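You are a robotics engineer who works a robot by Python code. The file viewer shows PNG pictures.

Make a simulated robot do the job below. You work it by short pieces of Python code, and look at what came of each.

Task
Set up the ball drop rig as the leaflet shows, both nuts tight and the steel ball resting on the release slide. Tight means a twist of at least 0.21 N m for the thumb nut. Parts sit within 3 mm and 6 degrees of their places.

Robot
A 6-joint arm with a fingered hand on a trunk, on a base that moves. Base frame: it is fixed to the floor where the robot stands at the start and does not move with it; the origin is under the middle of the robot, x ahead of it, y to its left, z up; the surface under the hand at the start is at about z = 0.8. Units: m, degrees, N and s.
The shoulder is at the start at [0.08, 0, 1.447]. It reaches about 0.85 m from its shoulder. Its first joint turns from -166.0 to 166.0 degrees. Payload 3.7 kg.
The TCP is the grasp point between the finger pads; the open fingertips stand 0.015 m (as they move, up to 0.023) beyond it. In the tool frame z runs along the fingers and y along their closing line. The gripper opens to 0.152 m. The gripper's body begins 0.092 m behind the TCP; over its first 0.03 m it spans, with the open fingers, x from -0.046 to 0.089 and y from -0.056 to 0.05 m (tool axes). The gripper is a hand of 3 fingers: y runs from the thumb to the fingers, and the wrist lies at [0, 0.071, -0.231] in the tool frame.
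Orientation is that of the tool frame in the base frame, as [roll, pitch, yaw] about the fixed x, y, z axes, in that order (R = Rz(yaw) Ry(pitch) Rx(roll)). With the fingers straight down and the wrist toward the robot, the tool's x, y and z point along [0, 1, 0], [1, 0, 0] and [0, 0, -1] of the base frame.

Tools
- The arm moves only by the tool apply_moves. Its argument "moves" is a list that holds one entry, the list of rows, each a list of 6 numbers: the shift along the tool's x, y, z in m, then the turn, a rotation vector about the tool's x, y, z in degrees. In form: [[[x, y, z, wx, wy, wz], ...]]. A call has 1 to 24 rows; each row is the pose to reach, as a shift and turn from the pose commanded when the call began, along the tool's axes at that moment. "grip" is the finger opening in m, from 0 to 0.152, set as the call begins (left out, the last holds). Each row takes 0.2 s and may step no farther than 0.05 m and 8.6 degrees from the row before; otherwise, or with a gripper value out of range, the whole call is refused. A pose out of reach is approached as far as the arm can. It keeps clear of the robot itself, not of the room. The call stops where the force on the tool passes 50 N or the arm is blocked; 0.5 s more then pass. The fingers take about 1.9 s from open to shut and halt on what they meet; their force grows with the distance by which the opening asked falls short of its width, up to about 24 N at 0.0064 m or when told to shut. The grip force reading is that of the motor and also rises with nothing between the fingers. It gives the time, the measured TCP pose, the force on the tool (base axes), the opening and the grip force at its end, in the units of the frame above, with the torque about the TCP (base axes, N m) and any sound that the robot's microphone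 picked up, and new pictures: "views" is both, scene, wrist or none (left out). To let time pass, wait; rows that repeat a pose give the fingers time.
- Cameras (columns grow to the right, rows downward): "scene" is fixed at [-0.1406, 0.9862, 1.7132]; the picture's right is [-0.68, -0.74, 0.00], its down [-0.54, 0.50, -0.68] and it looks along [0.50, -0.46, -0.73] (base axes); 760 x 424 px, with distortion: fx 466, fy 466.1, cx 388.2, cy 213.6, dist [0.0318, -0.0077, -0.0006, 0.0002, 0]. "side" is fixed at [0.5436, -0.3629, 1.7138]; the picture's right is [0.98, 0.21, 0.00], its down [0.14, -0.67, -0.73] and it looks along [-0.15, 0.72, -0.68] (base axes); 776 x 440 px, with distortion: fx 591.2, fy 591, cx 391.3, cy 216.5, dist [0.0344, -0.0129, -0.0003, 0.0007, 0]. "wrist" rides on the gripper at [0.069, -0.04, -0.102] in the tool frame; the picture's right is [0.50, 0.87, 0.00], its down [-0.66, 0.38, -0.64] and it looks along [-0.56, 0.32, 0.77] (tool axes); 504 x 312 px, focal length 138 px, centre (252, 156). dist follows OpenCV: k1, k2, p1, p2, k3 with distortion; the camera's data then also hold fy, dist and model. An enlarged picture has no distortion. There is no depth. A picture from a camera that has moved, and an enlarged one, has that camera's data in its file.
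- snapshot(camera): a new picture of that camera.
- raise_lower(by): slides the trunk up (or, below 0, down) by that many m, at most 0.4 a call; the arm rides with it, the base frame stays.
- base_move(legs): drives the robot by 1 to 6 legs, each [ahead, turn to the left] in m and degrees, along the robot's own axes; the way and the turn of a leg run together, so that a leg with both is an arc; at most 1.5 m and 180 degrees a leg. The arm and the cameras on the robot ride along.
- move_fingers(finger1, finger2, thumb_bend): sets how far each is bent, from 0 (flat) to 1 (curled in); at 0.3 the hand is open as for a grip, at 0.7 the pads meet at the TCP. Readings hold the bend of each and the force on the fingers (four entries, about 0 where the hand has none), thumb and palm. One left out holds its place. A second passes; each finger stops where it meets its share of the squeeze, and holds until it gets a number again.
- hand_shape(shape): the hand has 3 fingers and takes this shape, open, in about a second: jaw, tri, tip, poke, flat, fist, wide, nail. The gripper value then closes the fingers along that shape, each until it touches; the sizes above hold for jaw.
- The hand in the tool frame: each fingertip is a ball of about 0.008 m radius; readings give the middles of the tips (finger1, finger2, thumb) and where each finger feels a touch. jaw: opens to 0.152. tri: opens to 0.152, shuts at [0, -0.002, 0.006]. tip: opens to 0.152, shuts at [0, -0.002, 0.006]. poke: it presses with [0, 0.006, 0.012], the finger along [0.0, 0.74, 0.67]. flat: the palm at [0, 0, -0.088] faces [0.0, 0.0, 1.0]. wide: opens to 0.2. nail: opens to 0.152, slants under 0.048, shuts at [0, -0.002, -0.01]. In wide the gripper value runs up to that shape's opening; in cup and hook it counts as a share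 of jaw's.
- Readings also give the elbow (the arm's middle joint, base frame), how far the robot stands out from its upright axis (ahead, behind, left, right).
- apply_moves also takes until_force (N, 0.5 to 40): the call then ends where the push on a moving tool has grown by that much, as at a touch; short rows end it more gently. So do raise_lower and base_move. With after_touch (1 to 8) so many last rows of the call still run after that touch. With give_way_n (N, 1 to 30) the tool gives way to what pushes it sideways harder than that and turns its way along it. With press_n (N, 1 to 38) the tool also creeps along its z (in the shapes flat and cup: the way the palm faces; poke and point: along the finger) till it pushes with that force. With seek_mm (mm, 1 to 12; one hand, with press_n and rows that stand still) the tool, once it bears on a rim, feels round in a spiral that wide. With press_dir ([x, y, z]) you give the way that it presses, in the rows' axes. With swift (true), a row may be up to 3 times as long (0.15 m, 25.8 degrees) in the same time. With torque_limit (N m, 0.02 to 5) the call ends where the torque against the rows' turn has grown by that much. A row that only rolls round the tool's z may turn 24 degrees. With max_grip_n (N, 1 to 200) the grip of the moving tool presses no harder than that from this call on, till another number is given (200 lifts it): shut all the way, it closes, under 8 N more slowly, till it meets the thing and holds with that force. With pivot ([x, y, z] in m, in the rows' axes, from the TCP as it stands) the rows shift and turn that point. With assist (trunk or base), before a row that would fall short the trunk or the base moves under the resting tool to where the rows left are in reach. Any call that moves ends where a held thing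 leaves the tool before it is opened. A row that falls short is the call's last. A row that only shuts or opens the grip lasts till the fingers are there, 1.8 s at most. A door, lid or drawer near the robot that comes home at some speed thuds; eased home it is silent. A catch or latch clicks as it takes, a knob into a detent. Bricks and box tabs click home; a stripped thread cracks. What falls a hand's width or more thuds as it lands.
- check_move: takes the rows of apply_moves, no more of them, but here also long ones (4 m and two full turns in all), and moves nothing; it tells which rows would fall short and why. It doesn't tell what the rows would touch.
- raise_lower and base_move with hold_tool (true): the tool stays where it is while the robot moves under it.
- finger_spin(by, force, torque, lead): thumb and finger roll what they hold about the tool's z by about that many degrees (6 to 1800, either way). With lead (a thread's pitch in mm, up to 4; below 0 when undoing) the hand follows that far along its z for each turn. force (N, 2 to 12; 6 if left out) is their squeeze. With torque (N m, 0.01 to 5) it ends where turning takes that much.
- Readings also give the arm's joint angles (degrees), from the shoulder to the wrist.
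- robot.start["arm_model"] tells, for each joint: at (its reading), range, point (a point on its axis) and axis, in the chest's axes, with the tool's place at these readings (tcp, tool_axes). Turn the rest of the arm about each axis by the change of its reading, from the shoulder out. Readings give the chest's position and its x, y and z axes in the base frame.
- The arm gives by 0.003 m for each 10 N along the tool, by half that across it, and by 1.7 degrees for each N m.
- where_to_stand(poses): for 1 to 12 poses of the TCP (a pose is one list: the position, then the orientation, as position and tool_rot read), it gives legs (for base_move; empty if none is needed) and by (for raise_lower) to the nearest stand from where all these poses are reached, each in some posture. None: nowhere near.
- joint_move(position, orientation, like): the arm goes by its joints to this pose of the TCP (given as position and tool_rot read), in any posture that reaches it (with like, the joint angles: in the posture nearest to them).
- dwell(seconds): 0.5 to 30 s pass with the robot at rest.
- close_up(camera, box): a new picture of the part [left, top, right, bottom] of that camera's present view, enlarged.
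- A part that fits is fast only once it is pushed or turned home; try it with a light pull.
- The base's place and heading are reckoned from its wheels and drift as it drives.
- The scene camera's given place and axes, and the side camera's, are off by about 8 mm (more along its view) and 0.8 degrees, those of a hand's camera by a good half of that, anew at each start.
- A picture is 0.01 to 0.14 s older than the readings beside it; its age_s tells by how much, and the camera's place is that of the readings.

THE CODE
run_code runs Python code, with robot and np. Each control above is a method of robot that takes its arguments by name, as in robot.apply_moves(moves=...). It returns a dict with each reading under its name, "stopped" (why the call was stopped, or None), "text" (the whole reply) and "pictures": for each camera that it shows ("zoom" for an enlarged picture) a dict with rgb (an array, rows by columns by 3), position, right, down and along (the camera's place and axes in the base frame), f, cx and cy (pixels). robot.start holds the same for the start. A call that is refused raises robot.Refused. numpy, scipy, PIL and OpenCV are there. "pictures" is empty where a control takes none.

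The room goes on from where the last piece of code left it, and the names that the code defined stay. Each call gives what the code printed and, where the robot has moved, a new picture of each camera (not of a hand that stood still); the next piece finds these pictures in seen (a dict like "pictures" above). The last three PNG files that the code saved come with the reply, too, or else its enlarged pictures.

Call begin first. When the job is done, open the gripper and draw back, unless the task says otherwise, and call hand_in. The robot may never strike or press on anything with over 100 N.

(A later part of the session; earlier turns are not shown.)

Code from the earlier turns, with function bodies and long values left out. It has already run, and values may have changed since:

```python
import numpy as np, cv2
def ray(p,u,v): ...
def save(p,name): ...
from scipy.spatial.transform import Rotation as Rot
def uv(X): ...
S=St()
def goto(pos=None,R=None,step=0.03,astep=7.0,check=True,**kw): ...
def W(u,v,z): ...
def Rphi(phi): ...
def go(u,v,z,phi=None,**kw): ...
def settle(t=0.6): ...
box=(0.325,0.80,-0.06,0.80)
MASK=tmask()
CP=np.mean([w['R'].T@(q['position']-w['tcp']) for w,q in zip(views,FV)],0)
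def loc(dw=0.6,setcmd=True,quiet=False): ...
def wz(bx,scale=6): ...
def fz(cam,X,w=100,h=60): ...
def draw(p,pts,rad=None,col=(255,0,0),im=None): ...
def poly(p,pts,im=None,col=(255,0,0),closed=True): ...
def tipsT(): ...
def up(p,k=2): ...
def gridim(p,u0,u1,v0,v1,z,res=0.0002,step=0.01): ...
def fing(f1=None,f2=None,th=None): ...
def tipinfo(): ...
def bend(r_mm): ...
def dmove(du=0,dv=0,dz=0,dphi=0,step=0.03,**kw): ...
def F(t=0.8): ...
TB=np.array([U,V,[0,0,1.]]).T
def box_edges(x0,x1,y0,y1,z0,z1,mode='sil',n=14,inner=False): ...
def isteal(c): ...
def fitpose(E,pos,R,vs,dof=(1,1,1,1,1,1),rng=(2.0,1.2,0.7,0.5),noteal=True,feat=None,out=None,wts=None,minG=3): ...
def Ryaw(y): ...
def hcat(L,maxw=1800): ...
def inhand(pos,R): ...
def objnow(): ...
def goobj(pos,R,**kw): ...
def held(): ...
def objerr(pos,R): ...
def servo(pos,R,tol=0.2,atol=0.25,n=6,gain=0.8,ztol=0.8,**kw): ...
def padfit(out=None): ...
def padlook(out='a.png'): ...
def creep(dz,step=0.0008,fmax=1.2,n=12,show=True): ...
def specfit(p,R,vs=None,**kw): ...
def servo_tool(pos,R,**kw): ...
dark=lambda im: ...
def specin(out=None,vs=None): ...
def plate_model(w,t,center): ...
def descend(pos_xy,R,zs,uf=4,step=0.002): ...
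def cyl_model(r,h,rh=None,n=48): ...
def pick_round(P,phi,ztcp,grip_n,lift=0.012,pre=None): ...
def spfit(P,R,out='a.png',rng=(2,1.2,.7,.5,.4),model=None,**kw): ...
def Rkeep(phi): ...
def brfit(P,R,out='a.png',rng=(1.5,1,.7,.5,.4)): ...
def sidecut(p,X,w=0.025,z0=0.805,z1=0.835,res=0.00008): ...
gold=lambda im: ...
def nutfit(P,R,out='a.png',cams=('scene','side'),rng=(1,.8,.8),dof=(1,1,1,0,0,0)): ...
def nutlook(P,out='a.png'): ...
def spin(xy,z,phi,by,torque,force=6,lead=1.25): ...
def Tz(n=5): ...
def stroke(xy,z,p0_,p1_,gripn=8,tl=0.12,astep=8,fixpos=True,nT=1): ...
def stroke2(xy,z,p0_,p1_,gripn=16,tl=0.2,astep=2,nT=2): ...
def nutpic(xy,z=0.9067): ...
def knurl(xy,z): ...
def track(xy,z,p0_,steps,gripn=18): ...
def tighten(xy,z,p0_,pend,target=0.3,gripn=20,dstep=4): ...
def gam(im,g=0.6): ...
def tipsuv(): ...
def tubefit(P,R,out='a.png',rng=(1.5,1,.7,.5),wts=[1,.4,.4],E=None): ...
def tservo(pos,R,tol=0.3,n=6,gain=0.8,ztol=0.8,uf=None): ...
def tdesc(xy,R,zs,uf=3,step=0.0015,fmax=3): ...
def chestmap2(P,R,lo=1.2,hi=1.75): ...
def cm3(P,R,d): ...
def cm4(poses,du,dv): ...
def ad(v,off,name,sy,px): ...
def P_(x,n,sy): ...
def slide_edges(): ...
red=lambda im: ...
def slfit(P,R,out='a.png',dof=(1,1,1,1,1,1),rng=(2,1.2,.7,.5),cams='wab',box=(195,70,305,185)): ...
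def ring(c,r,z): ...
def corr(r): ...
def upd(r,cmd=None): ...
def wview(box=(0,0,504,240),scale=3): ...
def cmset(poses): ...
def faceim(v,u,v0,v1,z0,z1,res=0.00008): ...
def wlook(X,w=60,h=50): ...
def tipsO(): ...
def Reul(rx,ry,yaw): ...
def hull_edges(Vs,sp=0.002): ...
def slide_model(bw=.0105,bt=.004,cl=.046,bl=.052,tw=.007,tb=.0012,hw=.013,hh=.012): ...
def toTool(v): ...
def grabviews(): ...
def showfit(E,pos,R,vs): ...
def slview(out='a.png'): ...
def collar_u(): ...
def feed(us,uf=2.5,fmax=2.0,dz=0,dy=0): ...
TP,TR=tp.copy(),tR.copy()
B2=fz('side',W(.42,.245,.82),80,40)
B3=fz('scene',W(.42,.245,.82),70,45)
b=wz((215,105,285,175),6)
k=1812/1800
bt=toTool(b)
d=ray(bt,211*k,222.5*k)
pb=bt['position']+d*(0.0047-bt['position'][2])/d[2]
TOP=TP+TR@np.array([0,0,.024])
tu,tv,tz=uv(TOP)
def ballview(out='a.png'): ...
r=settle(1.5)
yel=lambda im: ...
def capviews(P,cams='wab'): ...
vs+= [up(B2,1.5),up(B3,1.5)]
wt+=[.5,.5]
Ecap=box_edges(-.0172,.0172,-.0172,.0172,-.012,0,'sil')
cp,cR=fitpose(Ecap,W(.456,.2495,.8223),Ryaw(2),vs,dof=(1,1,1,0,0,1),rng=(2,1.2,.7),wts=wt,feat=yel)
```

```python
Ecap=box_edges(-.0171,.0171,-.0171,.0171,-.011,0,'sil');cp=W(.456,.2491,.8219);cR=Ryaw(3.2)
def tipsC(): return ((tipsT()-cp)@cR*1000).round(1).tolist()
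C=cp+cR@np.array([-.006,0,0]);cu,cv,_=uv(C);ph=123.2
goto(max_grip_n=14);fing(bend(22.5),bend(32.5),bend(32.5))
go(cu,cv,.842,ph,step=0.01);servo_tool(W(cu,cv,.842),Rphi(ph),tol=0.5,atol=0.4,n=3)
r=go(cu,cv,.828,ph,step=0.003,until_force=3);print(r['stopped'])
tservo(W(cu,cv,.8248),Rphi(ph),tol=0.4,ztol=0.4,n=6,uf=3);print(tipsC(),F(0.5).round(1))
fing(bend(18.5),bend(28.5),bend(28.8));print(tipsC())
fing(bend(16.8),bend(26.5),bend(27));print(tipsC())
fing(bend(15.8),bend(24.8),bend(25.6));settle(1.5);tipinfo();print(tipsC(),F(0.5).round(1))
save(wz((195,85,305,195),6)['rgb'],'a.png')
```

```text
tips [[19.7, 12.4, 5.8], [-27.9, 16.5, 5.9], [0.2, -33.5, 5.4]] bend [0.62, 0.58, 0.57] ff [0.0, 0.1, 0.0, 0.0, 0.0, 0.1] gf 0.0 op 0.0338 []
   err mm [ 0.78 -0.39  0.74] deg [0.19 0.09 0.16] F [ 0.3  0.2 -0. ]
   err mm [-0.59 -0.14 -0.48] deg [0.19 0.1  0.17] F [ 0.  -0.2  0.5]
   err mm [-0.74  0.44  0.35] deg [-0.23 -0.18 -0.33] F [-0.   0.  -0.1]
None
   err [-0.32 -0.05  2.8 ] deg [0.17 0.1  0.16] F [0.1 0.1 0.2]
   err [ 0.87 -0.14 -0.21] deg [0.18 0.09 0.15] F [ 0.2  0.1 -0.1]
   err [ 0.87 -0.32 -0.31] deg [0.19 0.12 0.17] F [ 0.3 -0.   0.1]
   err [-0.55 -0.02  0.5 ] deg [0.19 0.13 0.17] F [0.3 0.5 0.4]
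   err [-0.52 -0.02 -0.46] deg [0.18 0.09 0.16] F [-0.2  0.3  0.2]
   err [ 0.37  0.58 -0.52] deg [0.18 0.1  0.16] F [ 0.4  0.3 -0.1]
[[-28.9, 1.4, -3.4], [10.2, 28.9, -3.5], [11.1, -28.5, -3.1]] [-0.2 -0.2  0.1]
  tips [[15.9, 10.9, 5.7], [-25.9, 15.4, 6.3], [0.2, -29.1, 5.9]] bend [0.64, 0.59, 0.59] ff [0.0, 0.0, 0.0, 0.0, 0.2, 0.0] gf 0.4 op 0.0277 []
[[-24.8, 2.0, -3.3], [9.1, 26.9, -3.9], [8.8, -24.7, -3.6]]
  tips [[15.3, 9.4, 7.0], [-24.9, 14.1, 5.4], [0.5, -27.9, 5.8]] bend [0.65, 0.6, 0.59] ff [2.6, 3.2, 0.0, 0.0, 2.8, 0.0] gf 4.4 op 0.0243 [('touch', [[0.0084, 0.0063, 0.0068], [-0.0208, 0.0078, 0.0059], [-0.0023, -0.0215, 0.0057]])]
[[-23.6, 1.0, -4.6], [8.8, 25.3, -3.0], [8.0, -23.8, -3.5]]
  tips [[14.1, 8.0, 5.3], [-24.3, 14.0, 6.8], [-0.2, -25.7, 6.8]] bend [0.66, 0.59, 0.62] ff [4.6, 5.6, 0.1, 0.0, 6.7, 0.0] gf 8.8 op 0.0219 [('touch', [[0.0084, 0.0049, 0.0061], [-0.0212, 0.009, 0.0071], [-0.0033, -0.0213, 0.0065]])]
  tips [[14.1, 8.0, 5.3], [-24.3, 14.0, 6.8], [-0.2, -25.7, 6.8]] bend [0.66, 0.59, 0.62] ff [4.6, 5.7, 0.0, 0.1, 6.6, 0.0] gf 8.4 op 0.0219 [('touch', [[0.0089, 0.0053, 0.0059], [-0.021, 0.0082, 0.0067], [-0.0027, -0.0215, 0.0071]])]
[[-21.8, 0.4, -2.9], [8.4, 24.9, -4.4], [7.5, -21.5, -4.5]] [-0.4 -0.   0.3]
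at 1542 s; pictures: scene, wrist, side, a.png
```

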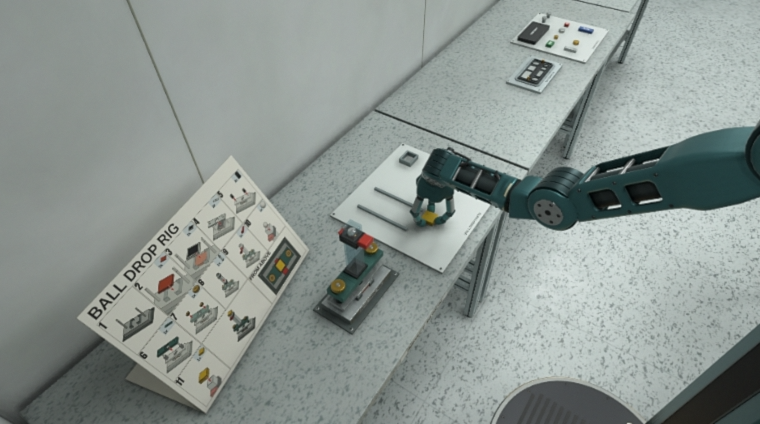

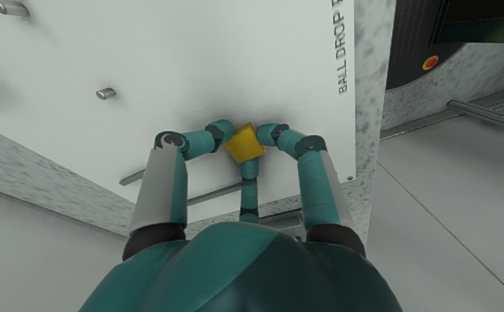

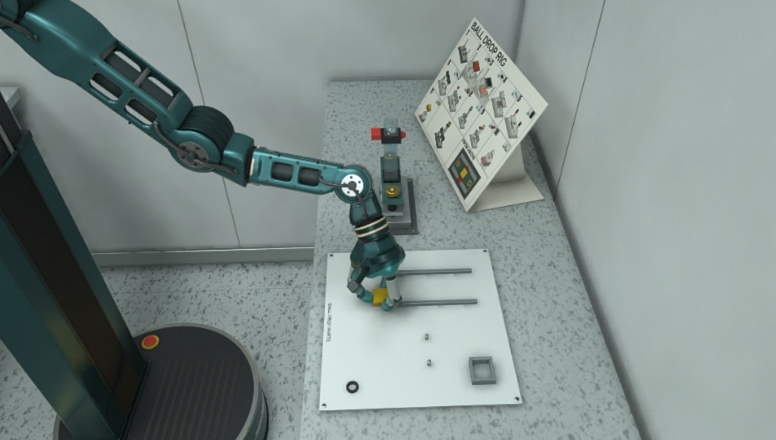

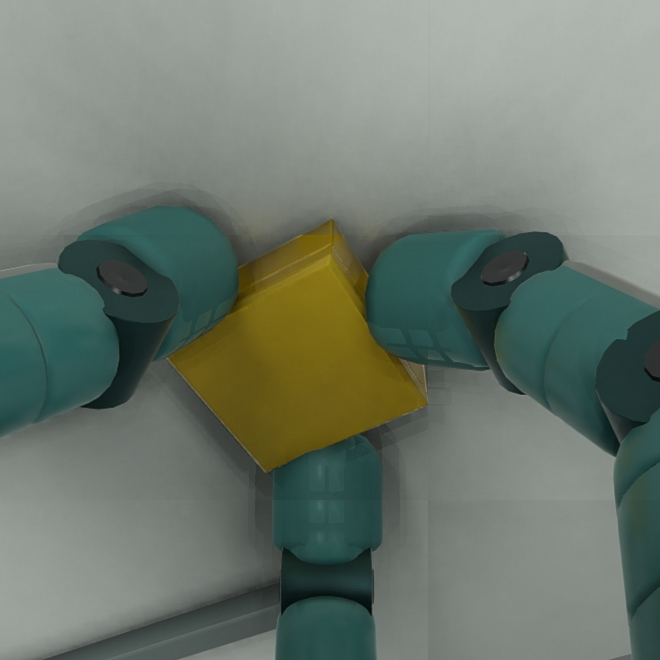

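```python
dmove(dz=0.01,step=0.002);loc(1.0);tipinfo()
vs,wt=capviews(cp+[0,0,.005])
p_,R_=fitpose(Ecap,cp+cR@np.array([.001,.001,0])+[0,0,.01],cR,vs,rng=(3,2,1.2,.7,.5),wts=wt,feat=yel);inhand(p_,R_)
save(hcat(showfit(Ecap,p_,R_,vs)),'a.png')
MV=[]
if held():
    dmove(dz=0.03,step=0.006);go(.44,.32,.95,150,step=0.015,astep=4);loc();p_,R_=objnow();MV+=[toTool(v) for v in capviews(p_)[0]]
    go(.46,.42,1.08,135,step=0.015,astep=4);loc();p_,R_=objnow();MV+=[toTool(v) for v in capviews(p_,'ab')[0]]
    goobj(W(tu,tv,1.065),Ryaw(0.3),step=0.012,astep=3);loc();p_,R_=objnow();MV+=[toTool(v) for v in capviews(p_)[0]];tipinfo()
    pt,Rt=fitpose(Ecap,S.obj[0],S.obj[1],MV,rng=(1.5,1,.7,.5),feat=yel)
    print((pt-S.obj[0])*1000,Rot.from_matrix(S.obj[1].T@Rt).as_rotvec(degrees=True));S.obj=(pt,Rt)
    L=showfit(Ecap,pt,Rt,MV);save(hcat(L[:4]),'b.png');save(hcat(L[4:]),'c.png')
```

```text
TRUE uvz [0.4508 0.2493 0.8347] phi 123.36 tilt [-0.11  0.19] | cmd [0.4504 0.2493 0.8343] n 902 err 0.12
  tips [[14.1, 8.0, 5.3], [-24.3, 14.0, 6.8], [-0.2, -25.7, 6.8]] bend [0.66, 0.59, 0.62] ff [4.5, 5.6, 0.0, 0.0, 6.6, 0.0] gf 8.3 op 0.0219 [('touch', [[0.0089, 0.0045, 0.0051], [-0.021, 0.009, 0.0068], [-0.0033, -0.0208, 0.0073]])]
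FIT uvz [457.57 251.07 832.  ] rx,ry,yaw [-0.09  1.15  3.39] n [27, 18, 28] med err mm 0.057
TRUE uvz [0.4399 0.3217 0.9504] phi 149.70 tilt [ 0.19 -0.05] | cmd [0.44 0.32 0.95] n 4127 err 0.10
TRUE uvz [0.4593 0.4191 1.0795] phi 135.23 tilt [ 0.05 -0.1 ] | cmd [0.46 0.42 1.08] n 3958 err 0.11
TRUE uvz [0.4786 0.5272 1.0674] phi 120.45 tilt [0.89 0.27] | cmd [0.479  0.528  1.0675] n 5056 err 0.13
  tips [[14.1, 8.0, 5.3], [-24.3, 14.0, 6.8], [-0.2, -25.7, 6.8]] bend [0.66, 0.59, 0.62] ff [4.2, 5.7, 0.1, 0.0, 6.4, 0.1] gf 8.4 op 0.0215 [('touch', [[0.009, 0.0051, 0.0063], [-0.0219, 0.0092, 0.0072], [-0.0035, -0.0199, 0.0081]])]
FIT uvz [-7.61 -0.52  3.28] rx,ry,yaw [-178.     -1.3  -164.22] n [27, 24, 15, 18, 20, 27, 19, 24] med err mm 0.095
[-0.6271 -0.151   0.6438] [ 2.2842  0.2456 -0.1162]
at 1556 s; pictures: scene, wrist, side, a.png, b.png, c.png
```

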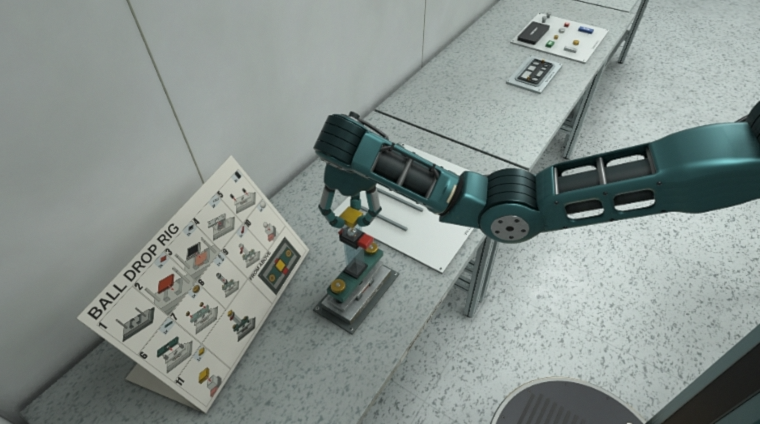

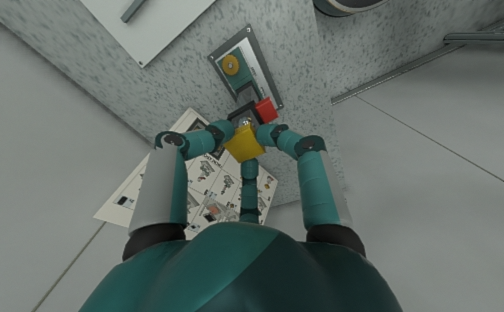

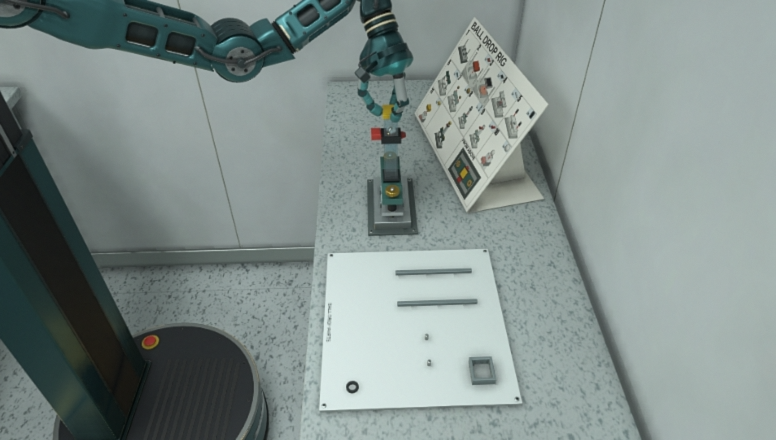

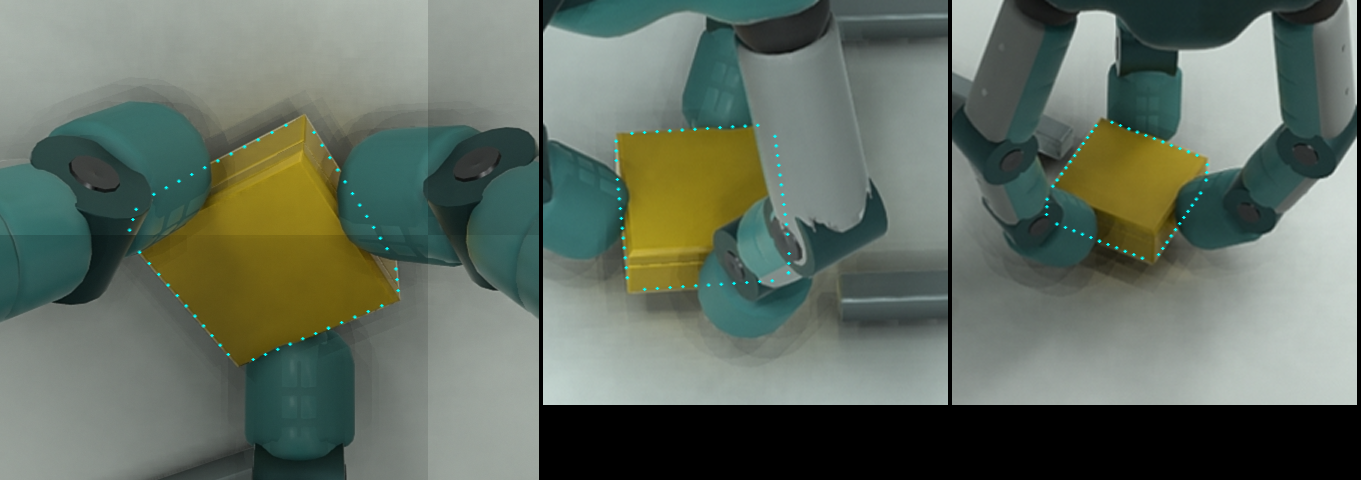

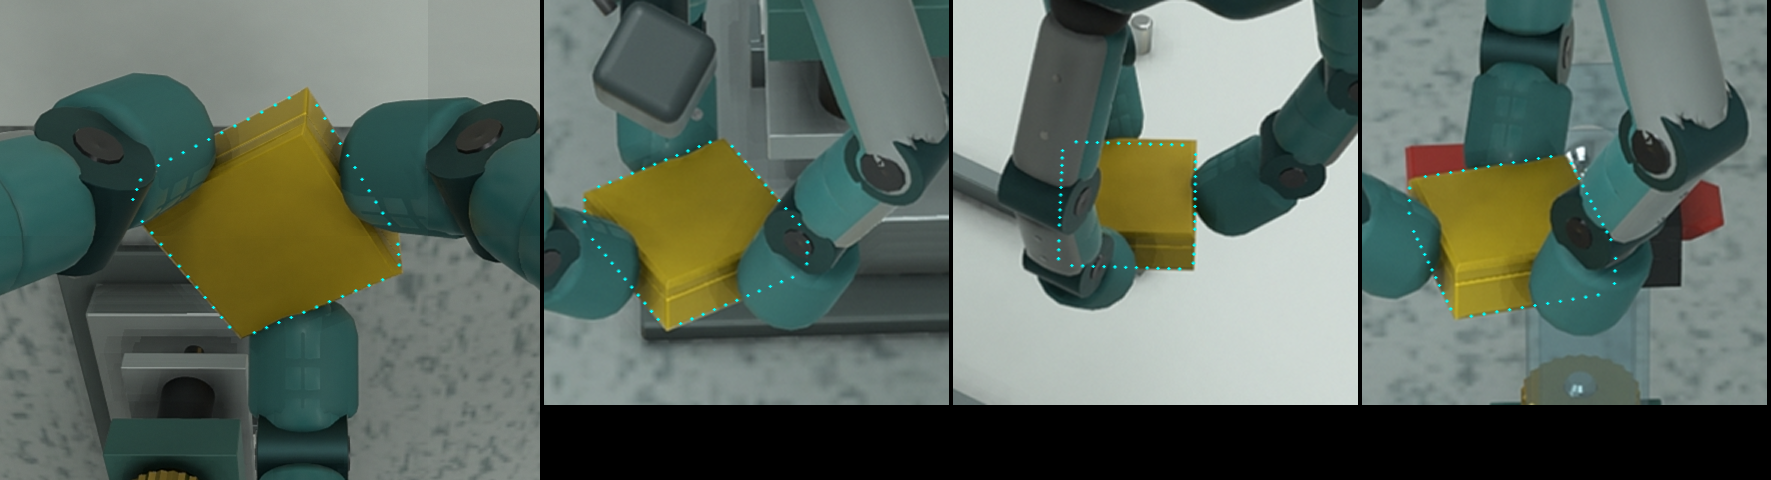

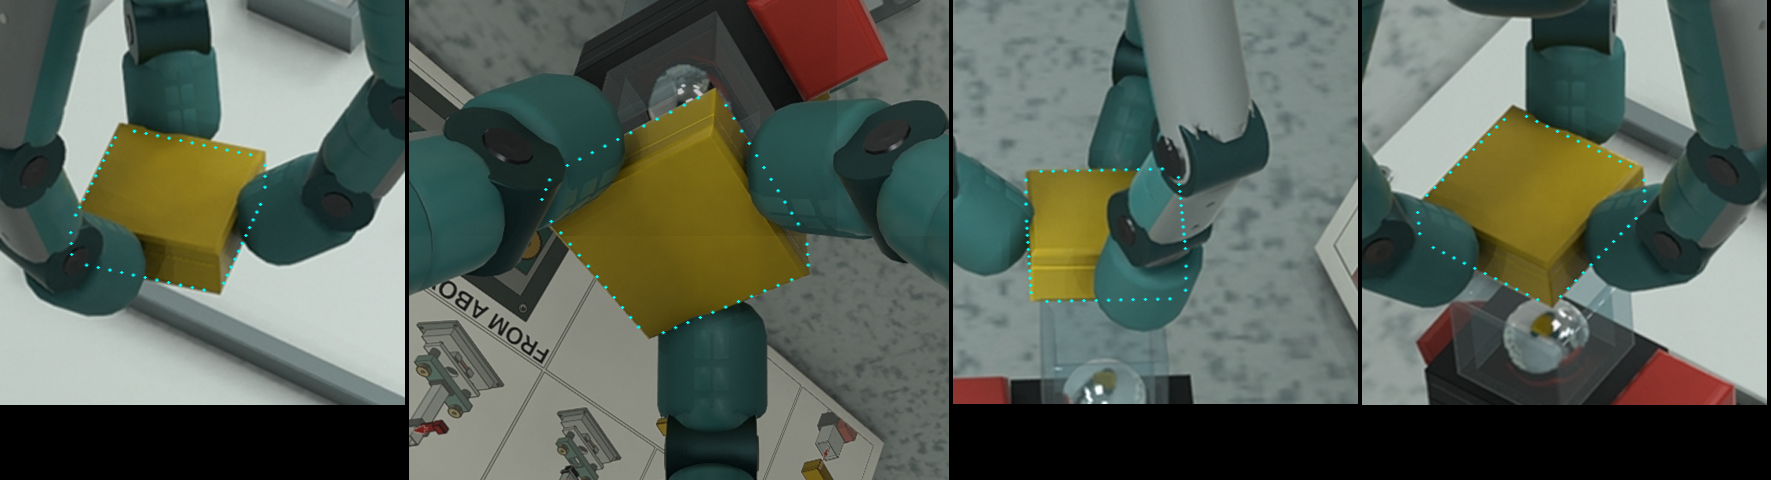

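```python
import io,contextlib
res={}
for hw in (.0169,.0172):
  for hh in (.011,.0116,.0122):
    E=box_edges(-hw,hw,-hw,hw,-hh,0,'sil')
    for st in (0,1):
        buf=io.StringIO()
        R0=Rphi(120).T@Ryaw(0) if st else Rt
        with contextlib.redirect_stdout(buf):
            a_,b_=fitpose(E,pt-[0,0,.0005],R0,MV,rng=(1.5,1,.7,.5),feat=yel)
        Rw=Rphi(120)@b_;bot=Rphi(120)@(a_+b_@np.array([0,0,-hh]))
        print(hw,hh,st,'bottom',(uv(bot)*1000).round(2),Rot.from_matrix(TB.T@Rw).as_euler('xyz',degrees=True).round(2),buf.getvalue().split('med')[1].strip());res[hw,hh,st]=(a_,b_)
a_,b_=res[.0172,.0122,1];E=box_edges(-.0172,.0172,-.0172,.0172,-.0122,0,'sil')
L=showfit(E,a_,b_,MV);save(hcat(L[:4]),'b.png');save(hcat(L[4:]),'c.png')
```

```text
0.0169 0.011 0 bottom [  6.87   1.2  -13.13] [ 0.87 -0.72 -0.14] err mm 0.180
0.0169 0.011 1 bottom [  7.14   2.26 -14.29] [ 3.05  0.5  -0.18] err mm 0.150
0.0169 0.0116 0 bottom [  7.12   1.35 -14.14] [-0.78  1.08 -0.21] err mm 0.164
0.0169 0.0116 1 bottom [  7.14   1.63 -14.37] [ 0.83  0.75 -0.3 ] err mm 0.147
0.0169 0.0122 0 bottom [  7.     1.51 -14.52] [ 0.18  1.61 -0.13] err mm 0.109
0.0169 0.0122 1 bottom [  7.     1.51 -14.53] [ 0.17  1.62 -0.14] err mm 0.107
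0.0172 0.011 0 bottom [  7.23   1.89 -14.26] [ 1.68  1.92 -0.03] err mm 0.101
0.0172 0.011 1 bottom [  7.23   1.9  -14.26] [ 1.68  1.98 -0.01] err mm 0.103
0.0172 0.0116 0 bottom [  7.06   1.48 -14.4 ] [ 0.25  2.59 -0.04] err mm 0.114
0.0172 0.0116 1 bottom [  7.06   1.48 -14.4 ] [ 0.26  2.6  -0.07] err mm 0.116
0.0172 0.0122 0 bottom [  7.08   1.58 -14.95] [-1.03  2.75 -0.17] err mm 0.140
0.0172 0.0122 1 bottom [  7.08   1.58 -14.95] [-1.01  2.78 -0.16] err mm 0.133
at 1556 s; pictures: b.png, c.png
```

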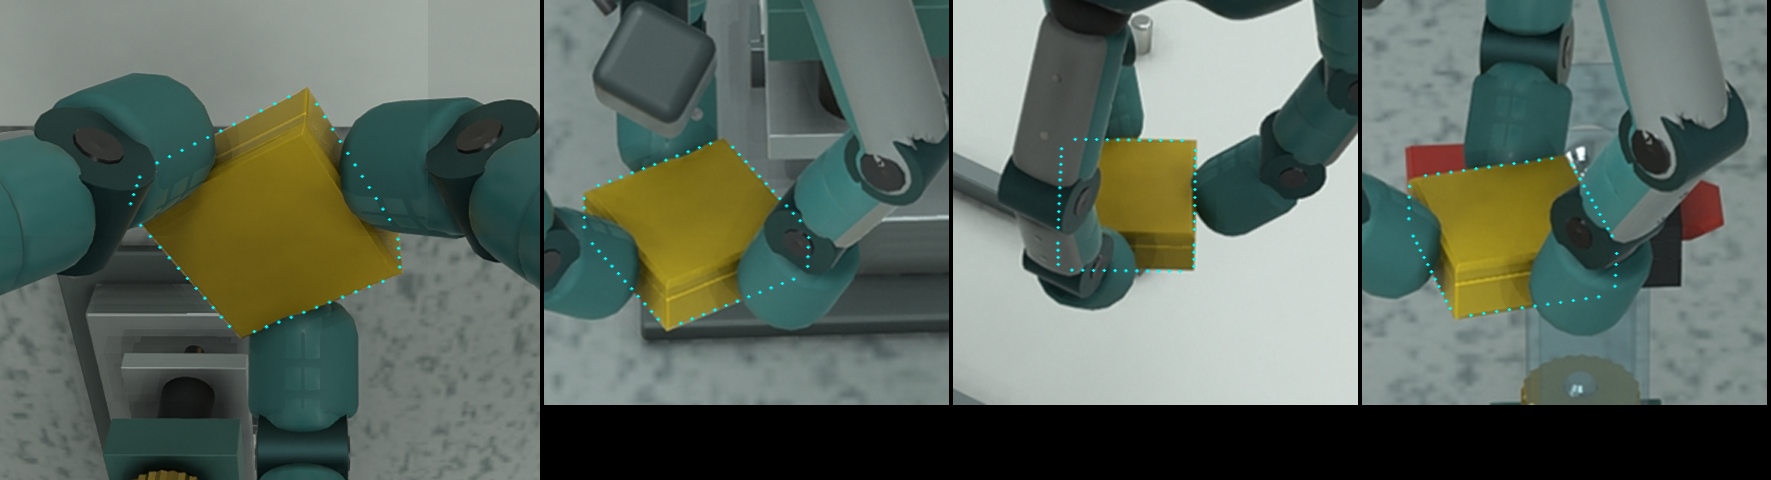

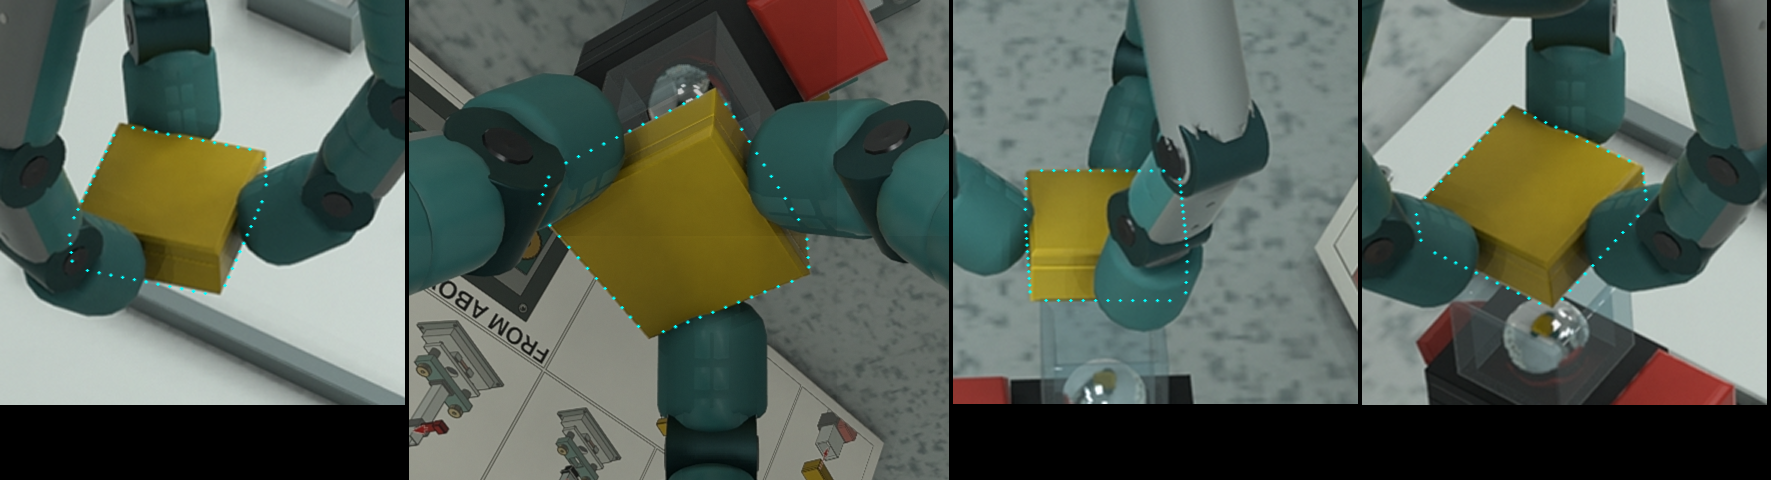

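```python
Rw=Reul(0.2,1.5,-0.1);S.obj=(Rphi(120).T@W(.00703,.00152,-.0145),Rphi(120).T@Rw)
Ecap=box_edges(-.017,.017,-.017,.017,0,.012,'sil')
CR=Ryaw(0.3)
goobj(W(tu,tv,1.042),CR,step=0.005,astep=2)
servo(W(tu,tv,1.039),CR,tol=0.8,atol=0.35,n=3)
tservo(W(tu,tv,1.0355),CR,tol=0.25,ztol=0.6,n=7,uf=2)
def capview(out='a.png'):
    p,R=objnow();vs=[up(wlook(TOP,70,70),1.3),up(fz('side',TOP-[0,0,.005],45,45),2),up(fz('scene',TOP-[0,0,.005],50,50),2)]
    L=showfit(Ecap,p,R,vs)
    for v,im in zip(vs,L):
        for x,y in ((-.014,-.014),(.014,-.014),(.014,.014),(-.014,.014)):
            poly(v,[TOP+TR@np.array([x,y,0]),TOP+TR@np.array([x,y,-.024])],im,(255,0,255),closed=False) if False else draw(v,[TOP+TR@np.array([x,y,0]),TOP+TR@np.array([x,y,-.024])],None,(255,0,255),im)
    save(hcat([gam(i,.8) for i in L]),out)
capview()
```

```text
Traceback (most recent call last):
  File "code21", line 22, in loc
    q=locate(wview());S.q=q
  File "code21", line 12, in locate
    q=camat(v,v['tcp'],v['R']);K=feats(q);Xs=[];ps=[]
                                 ~~~~~^^^
  File "code20", line 11, in feats
    o=ortho(p,*box,ZT,res);k,d=sift.detectAndCompute(hp(o),MASK);return np.array([x.pt for x in k]),d
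  File "code14", line 19, in ortho
    us=u1-np.arange(int(round((u1-u0)/res)))*res;vs=v1-np.arange(int(round((v1-v0)/res)))*res
                              ~~~~~~~^~~~
TypeError: unsupported operand type(s) for /: 'float' and 'dict'
at 1557 s; pictures: scene, wrist, side, 7350_zoom.png, 7351_zoom.png, 7352_zoom.png
```

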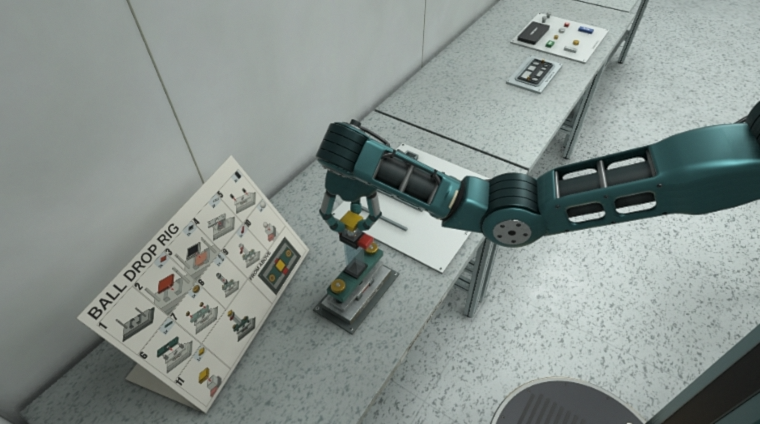

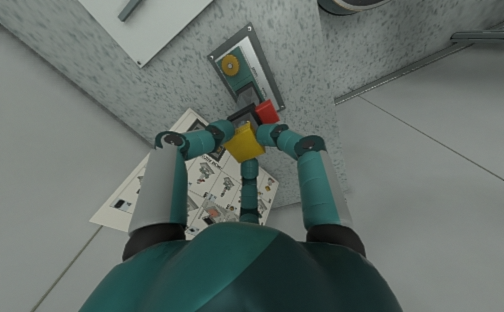

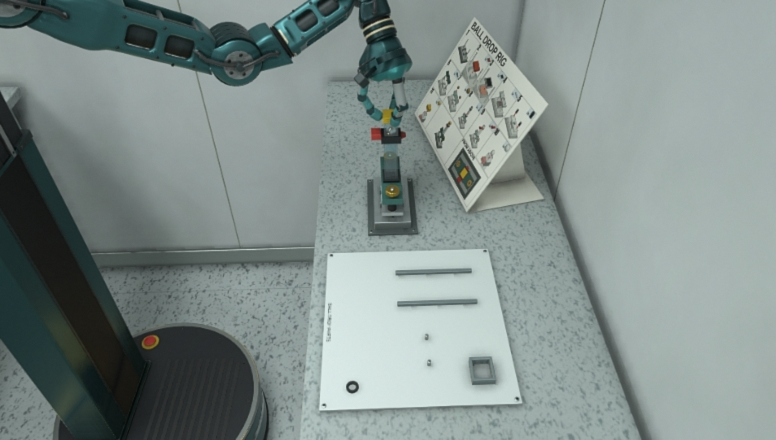

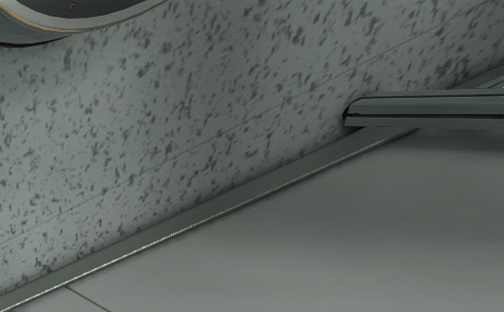

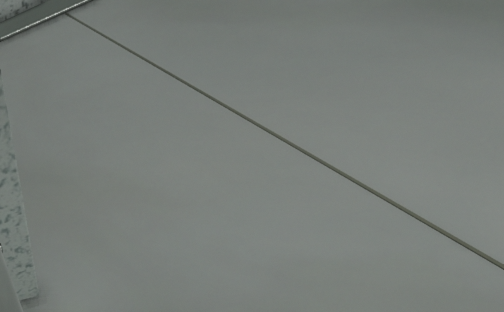

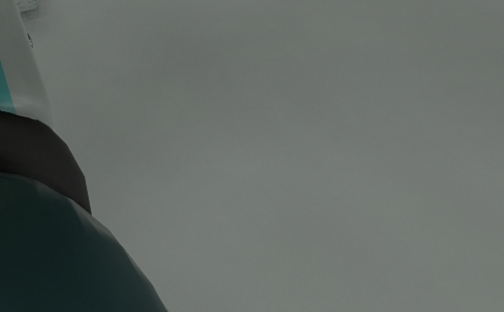

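```python
print(box,MASK.shape);res=round((box[1]-box[0])/MASK.shape[0],5);print(res,(box[3]-box[2])/MASK.shape[1])
loc()
assert np.linalg.norm(S.q['tcp']-corr(S.last)[0])<0.004 and S.q['n']>1000
servo(W(tu,tv,1.039),CR,tol=0.8,atol=0.35,n=3)
tservo(W(tu,tv,1.0355),CR,tol=0.25,ztol=0.6,n=7,uf=2)
def capview(out='a.png'):
    p,R=objnow();vs=[up(wlook(TOP,70,70),1.3),up(fz('side',TOP-[0,0,.005],45,45),2),up(fz('scene',TOP-[0,0,.005],50,50),2)]
    L=showfit(Ecap,p,R,vs)
    for v,im in zip(vs,L):
        for x,y in ((-.014,-.014),(.014,-.014),(.014,.014),(-.014,.014)):
            draw(v,[TOP+TR@np.array([x,y,0]),TOP+TR@np.array([x,y,-.024])],None,(255,0,255),im)
    save(hcat([gam(i,.8) for i in L]),out)
capview()
```

```text
(0.325, 0.8, -0.06, 0.8) (950, 1720)
0.0005 0.0005
Traceback (most recent call last):
  File "code144", line 2, in <module>
    loc()
    ~~~^^
  File "code21", line 22, in loc
    q=locate(wview());S.q=q
  File "code21", line 16, in locate
    Xs=np.vstack(Xs);ps=np.vstack(ps)
ValueError: need at least one array to concatenate
at 1558 s; pictures: scene, wrist, side, 7364_zoom.png, 7365_zoom.png, 7366_zoom.png
```

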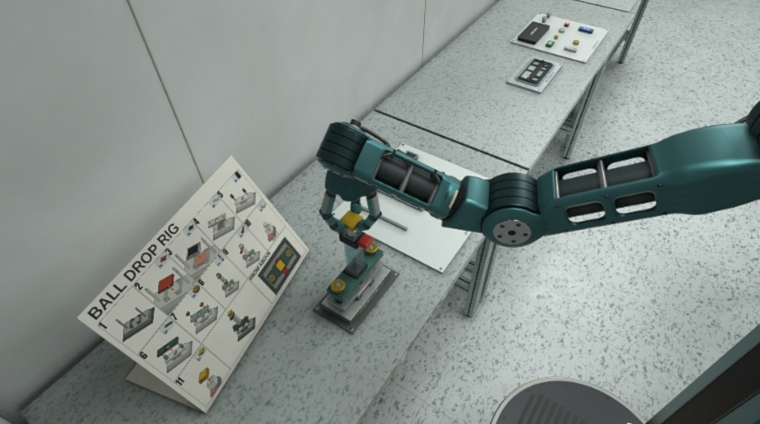

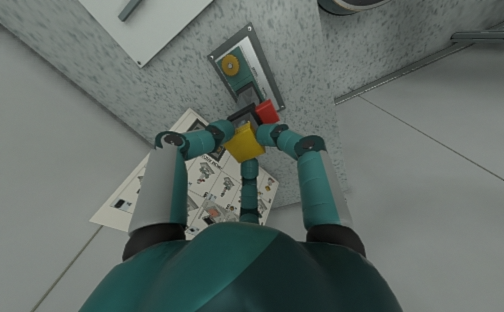

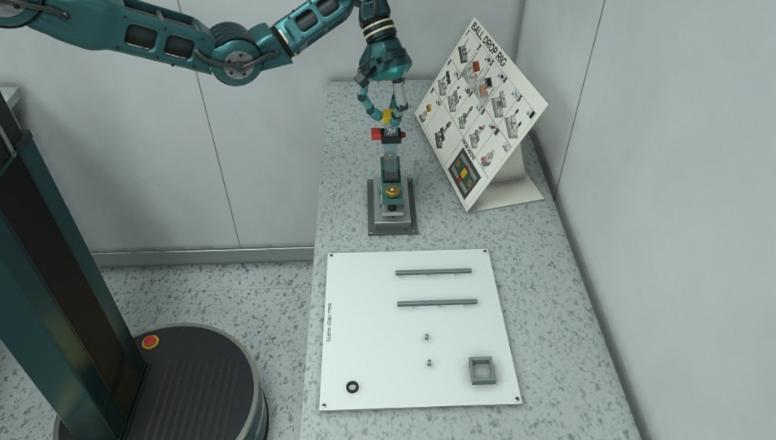

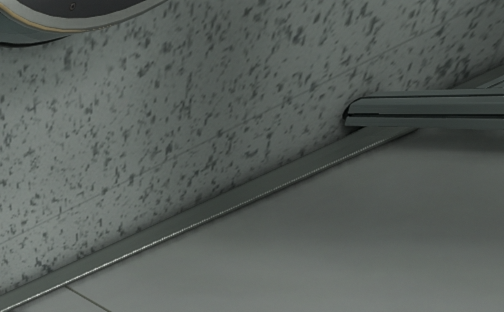

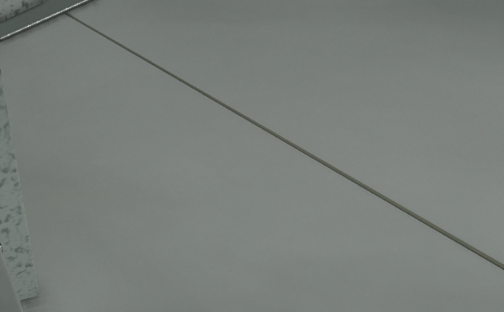

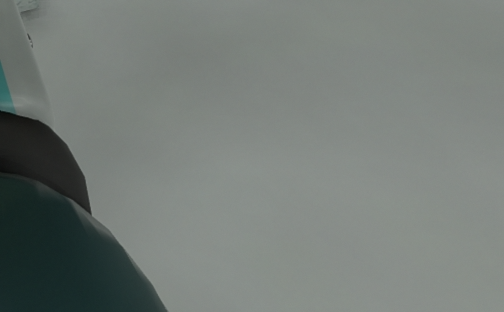

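```python
CR=np.array([MV[0]['right'],MV[0]['down'],MV[0]['along']]).T;print(CR.round(4),MV[0]['position'],CP)
KR=Ryaw(0.3)
loc()
assert np.linalg.norm(S.q['tcp']-corr(S.last)[0])<0.004 and S.q['n']>1000
servo(W(tu,tv,1.039),KR,tol=0.8,atol=0.35,n=3)
tservo(W(tu,tv,1.0355),KR,tol=0.25,ztol=0.6,n=7,uf=2)
def capview(out='a.png'):
    p,R=objnow();vs=[up(wlook(TOP,70,70),1.3),up(fz('side',TOP-[0,0,.005],45,45),2),up(fz('scene',TOP-[0,0,.005],50,50),2)]
    L=showfit(Ecap,p,R,vs)
    for v,im in zip(vs,L):
        for x,y in ((-.014,-.014),(.014,-.014),(.014,.014),(-.014,.014)):
            draw(v,[TOP+TR@np.array([x,y,0]),TOP+TR@np.array([x,y,-.024])],None,(255,0,255),im)
    save(hcat([gam(i,.8) for i in L]),out)
capview()
```

```text
[[ 0.5047 -0.661  -0.5553]
 [ 0.8633  0.3859  0.3254]
 [-0.0008 -0.6436  0.7654]] [ 0.0712 -0.0382 -0.1131] [ 0.0712 -0.0382 -0.1131]
TRUE uvz [0.4783 0.5278 1.0565] phi 120.41 tilt [1.61 0.14] | cmd [0.4785 0.5279 1.0563] n 4876 err 0.13
   err mm [-0.15  0.    3.22] deg [ 0.34 -0.11  0.02] F [ 0.2  0.3 -0.1]
   err mm [-0.1  -0.28  0.2 ] deg [-0.36  0.02  0.03] F [ 0.1  0.1 -0.1]
   err mm [-0.09  0.14 -0.56] deg [0.04 0.3  0.03] F [0.2 0.1 0.1]
   err [-0.07  0.17  2.91] deg [0.04 0.3  0.03] F [-0.3 -0.5 -0.6]
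   err [-0.06  0.15 -0.32] deg [0.04 0.3  0.03] F [ 0.4  0.4 -0.4]
at 1562 s; pictures: scene, wrist, side, a.png
```

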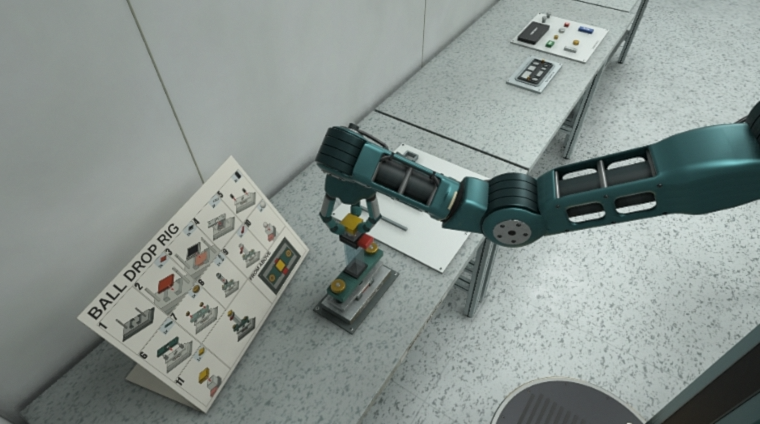

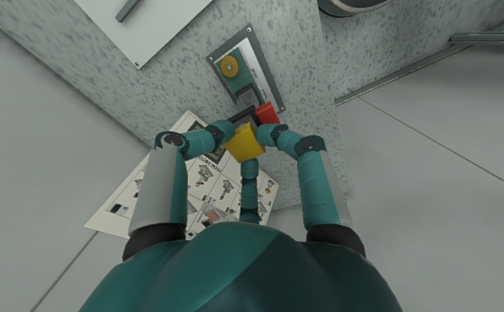

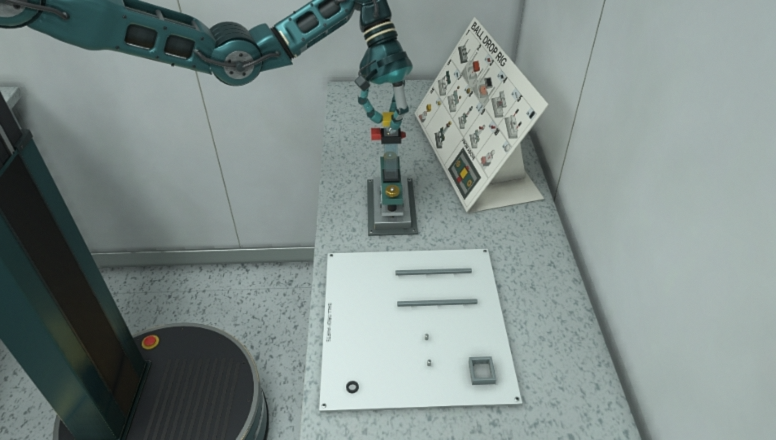

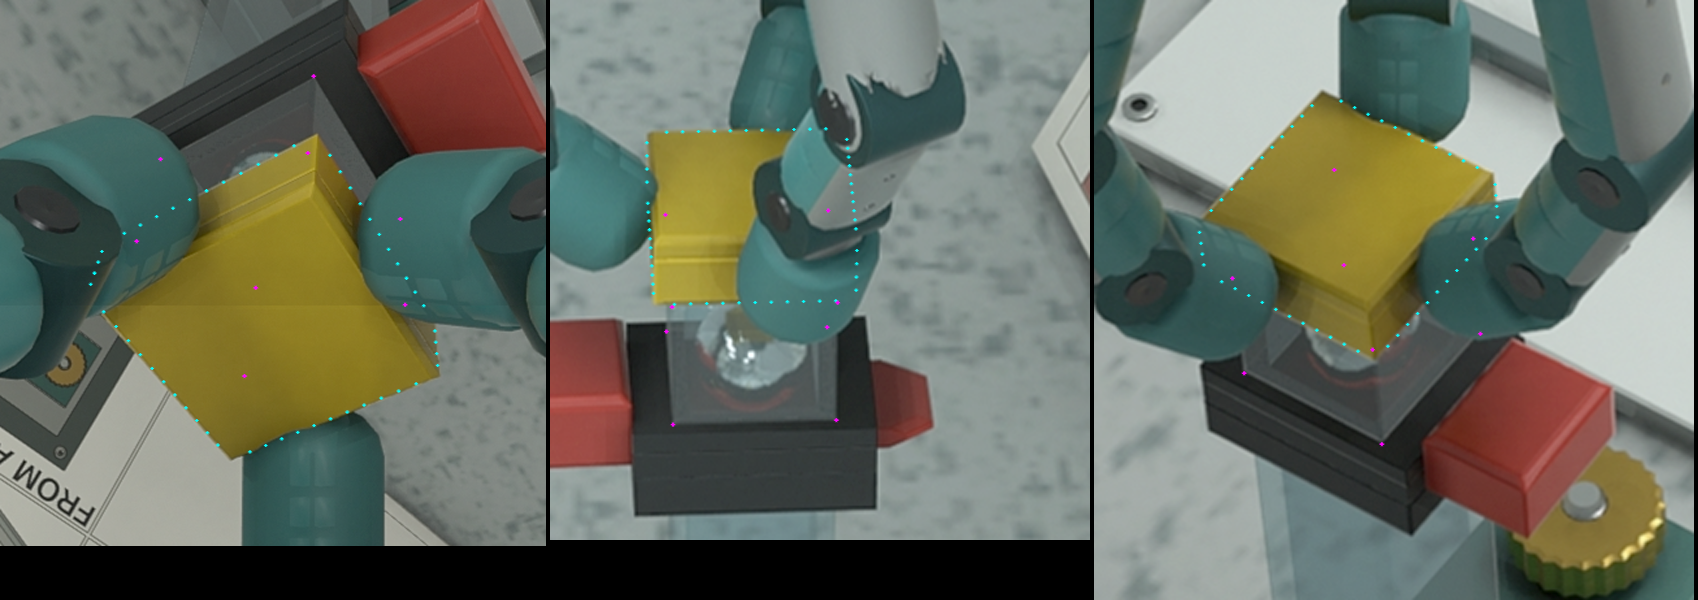

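```python
ok_=tdesc((tu,tv),KR,[1.0335,1.032,1.0305,1.029,1.0275,1.026],uf=2.5,step=0.001,fmax=1.8)
capview()
```

```text
1.0335 err [0.02 0.25 0.51] [0.04 0.3  0.03] F [ 0.1 -0.1  0. ] T [-0.01, 0.01, 0.0] [4.3, 5.6, 0.1, 0.1, 6.4, 0.0] None
1.032 err [ 0.04  0.33 -0.11] [0.06 0.28 0.02] F [-0.4 -0.1  0.7] T [-0.04, 0.03, 0.05] [4.3, 5.7, 0.1, 0.0, 6.4, 0.1] None
1.0305 err [-0.02  0.31 -0.9 ] [0.04 0.3  0.03] F [ 0.2 -0.1 -0.3] T [0.01, -0.01, 0.0] [4.3, 5.7, 0.0, 0.0, 6.5, 0.1] None
1.029 err [-0.01  0.31  0.7 ] [0.05 0.29 0.03] F [-0.2 -0.5  0.4] T [0.01, 0.02, 0.02] [4.2, 5.8, 0.1, 0.0, 6.4, 0.1] None
1.0275 err [-0.62 -0.11 -0.1 ] [0.05 0.3  0.03] F [-0.3  0.1 -0.2] T [0.02, 0.02, 0.01] [4.3, 5.8, 0.1, 0.0, 6.4, 0.1] None
1.026 err [ 0.14 -1.07  0.17] [0.06 0.29 0.03] F [-0.2  0.4 -0.4] T [-0.03, 0.0, 0.0] [4.3, 5.9, 0.1, 0.0, 6.3, 0.1] None
at 1570 s; pictures: scene, wrist, side, a.png
```

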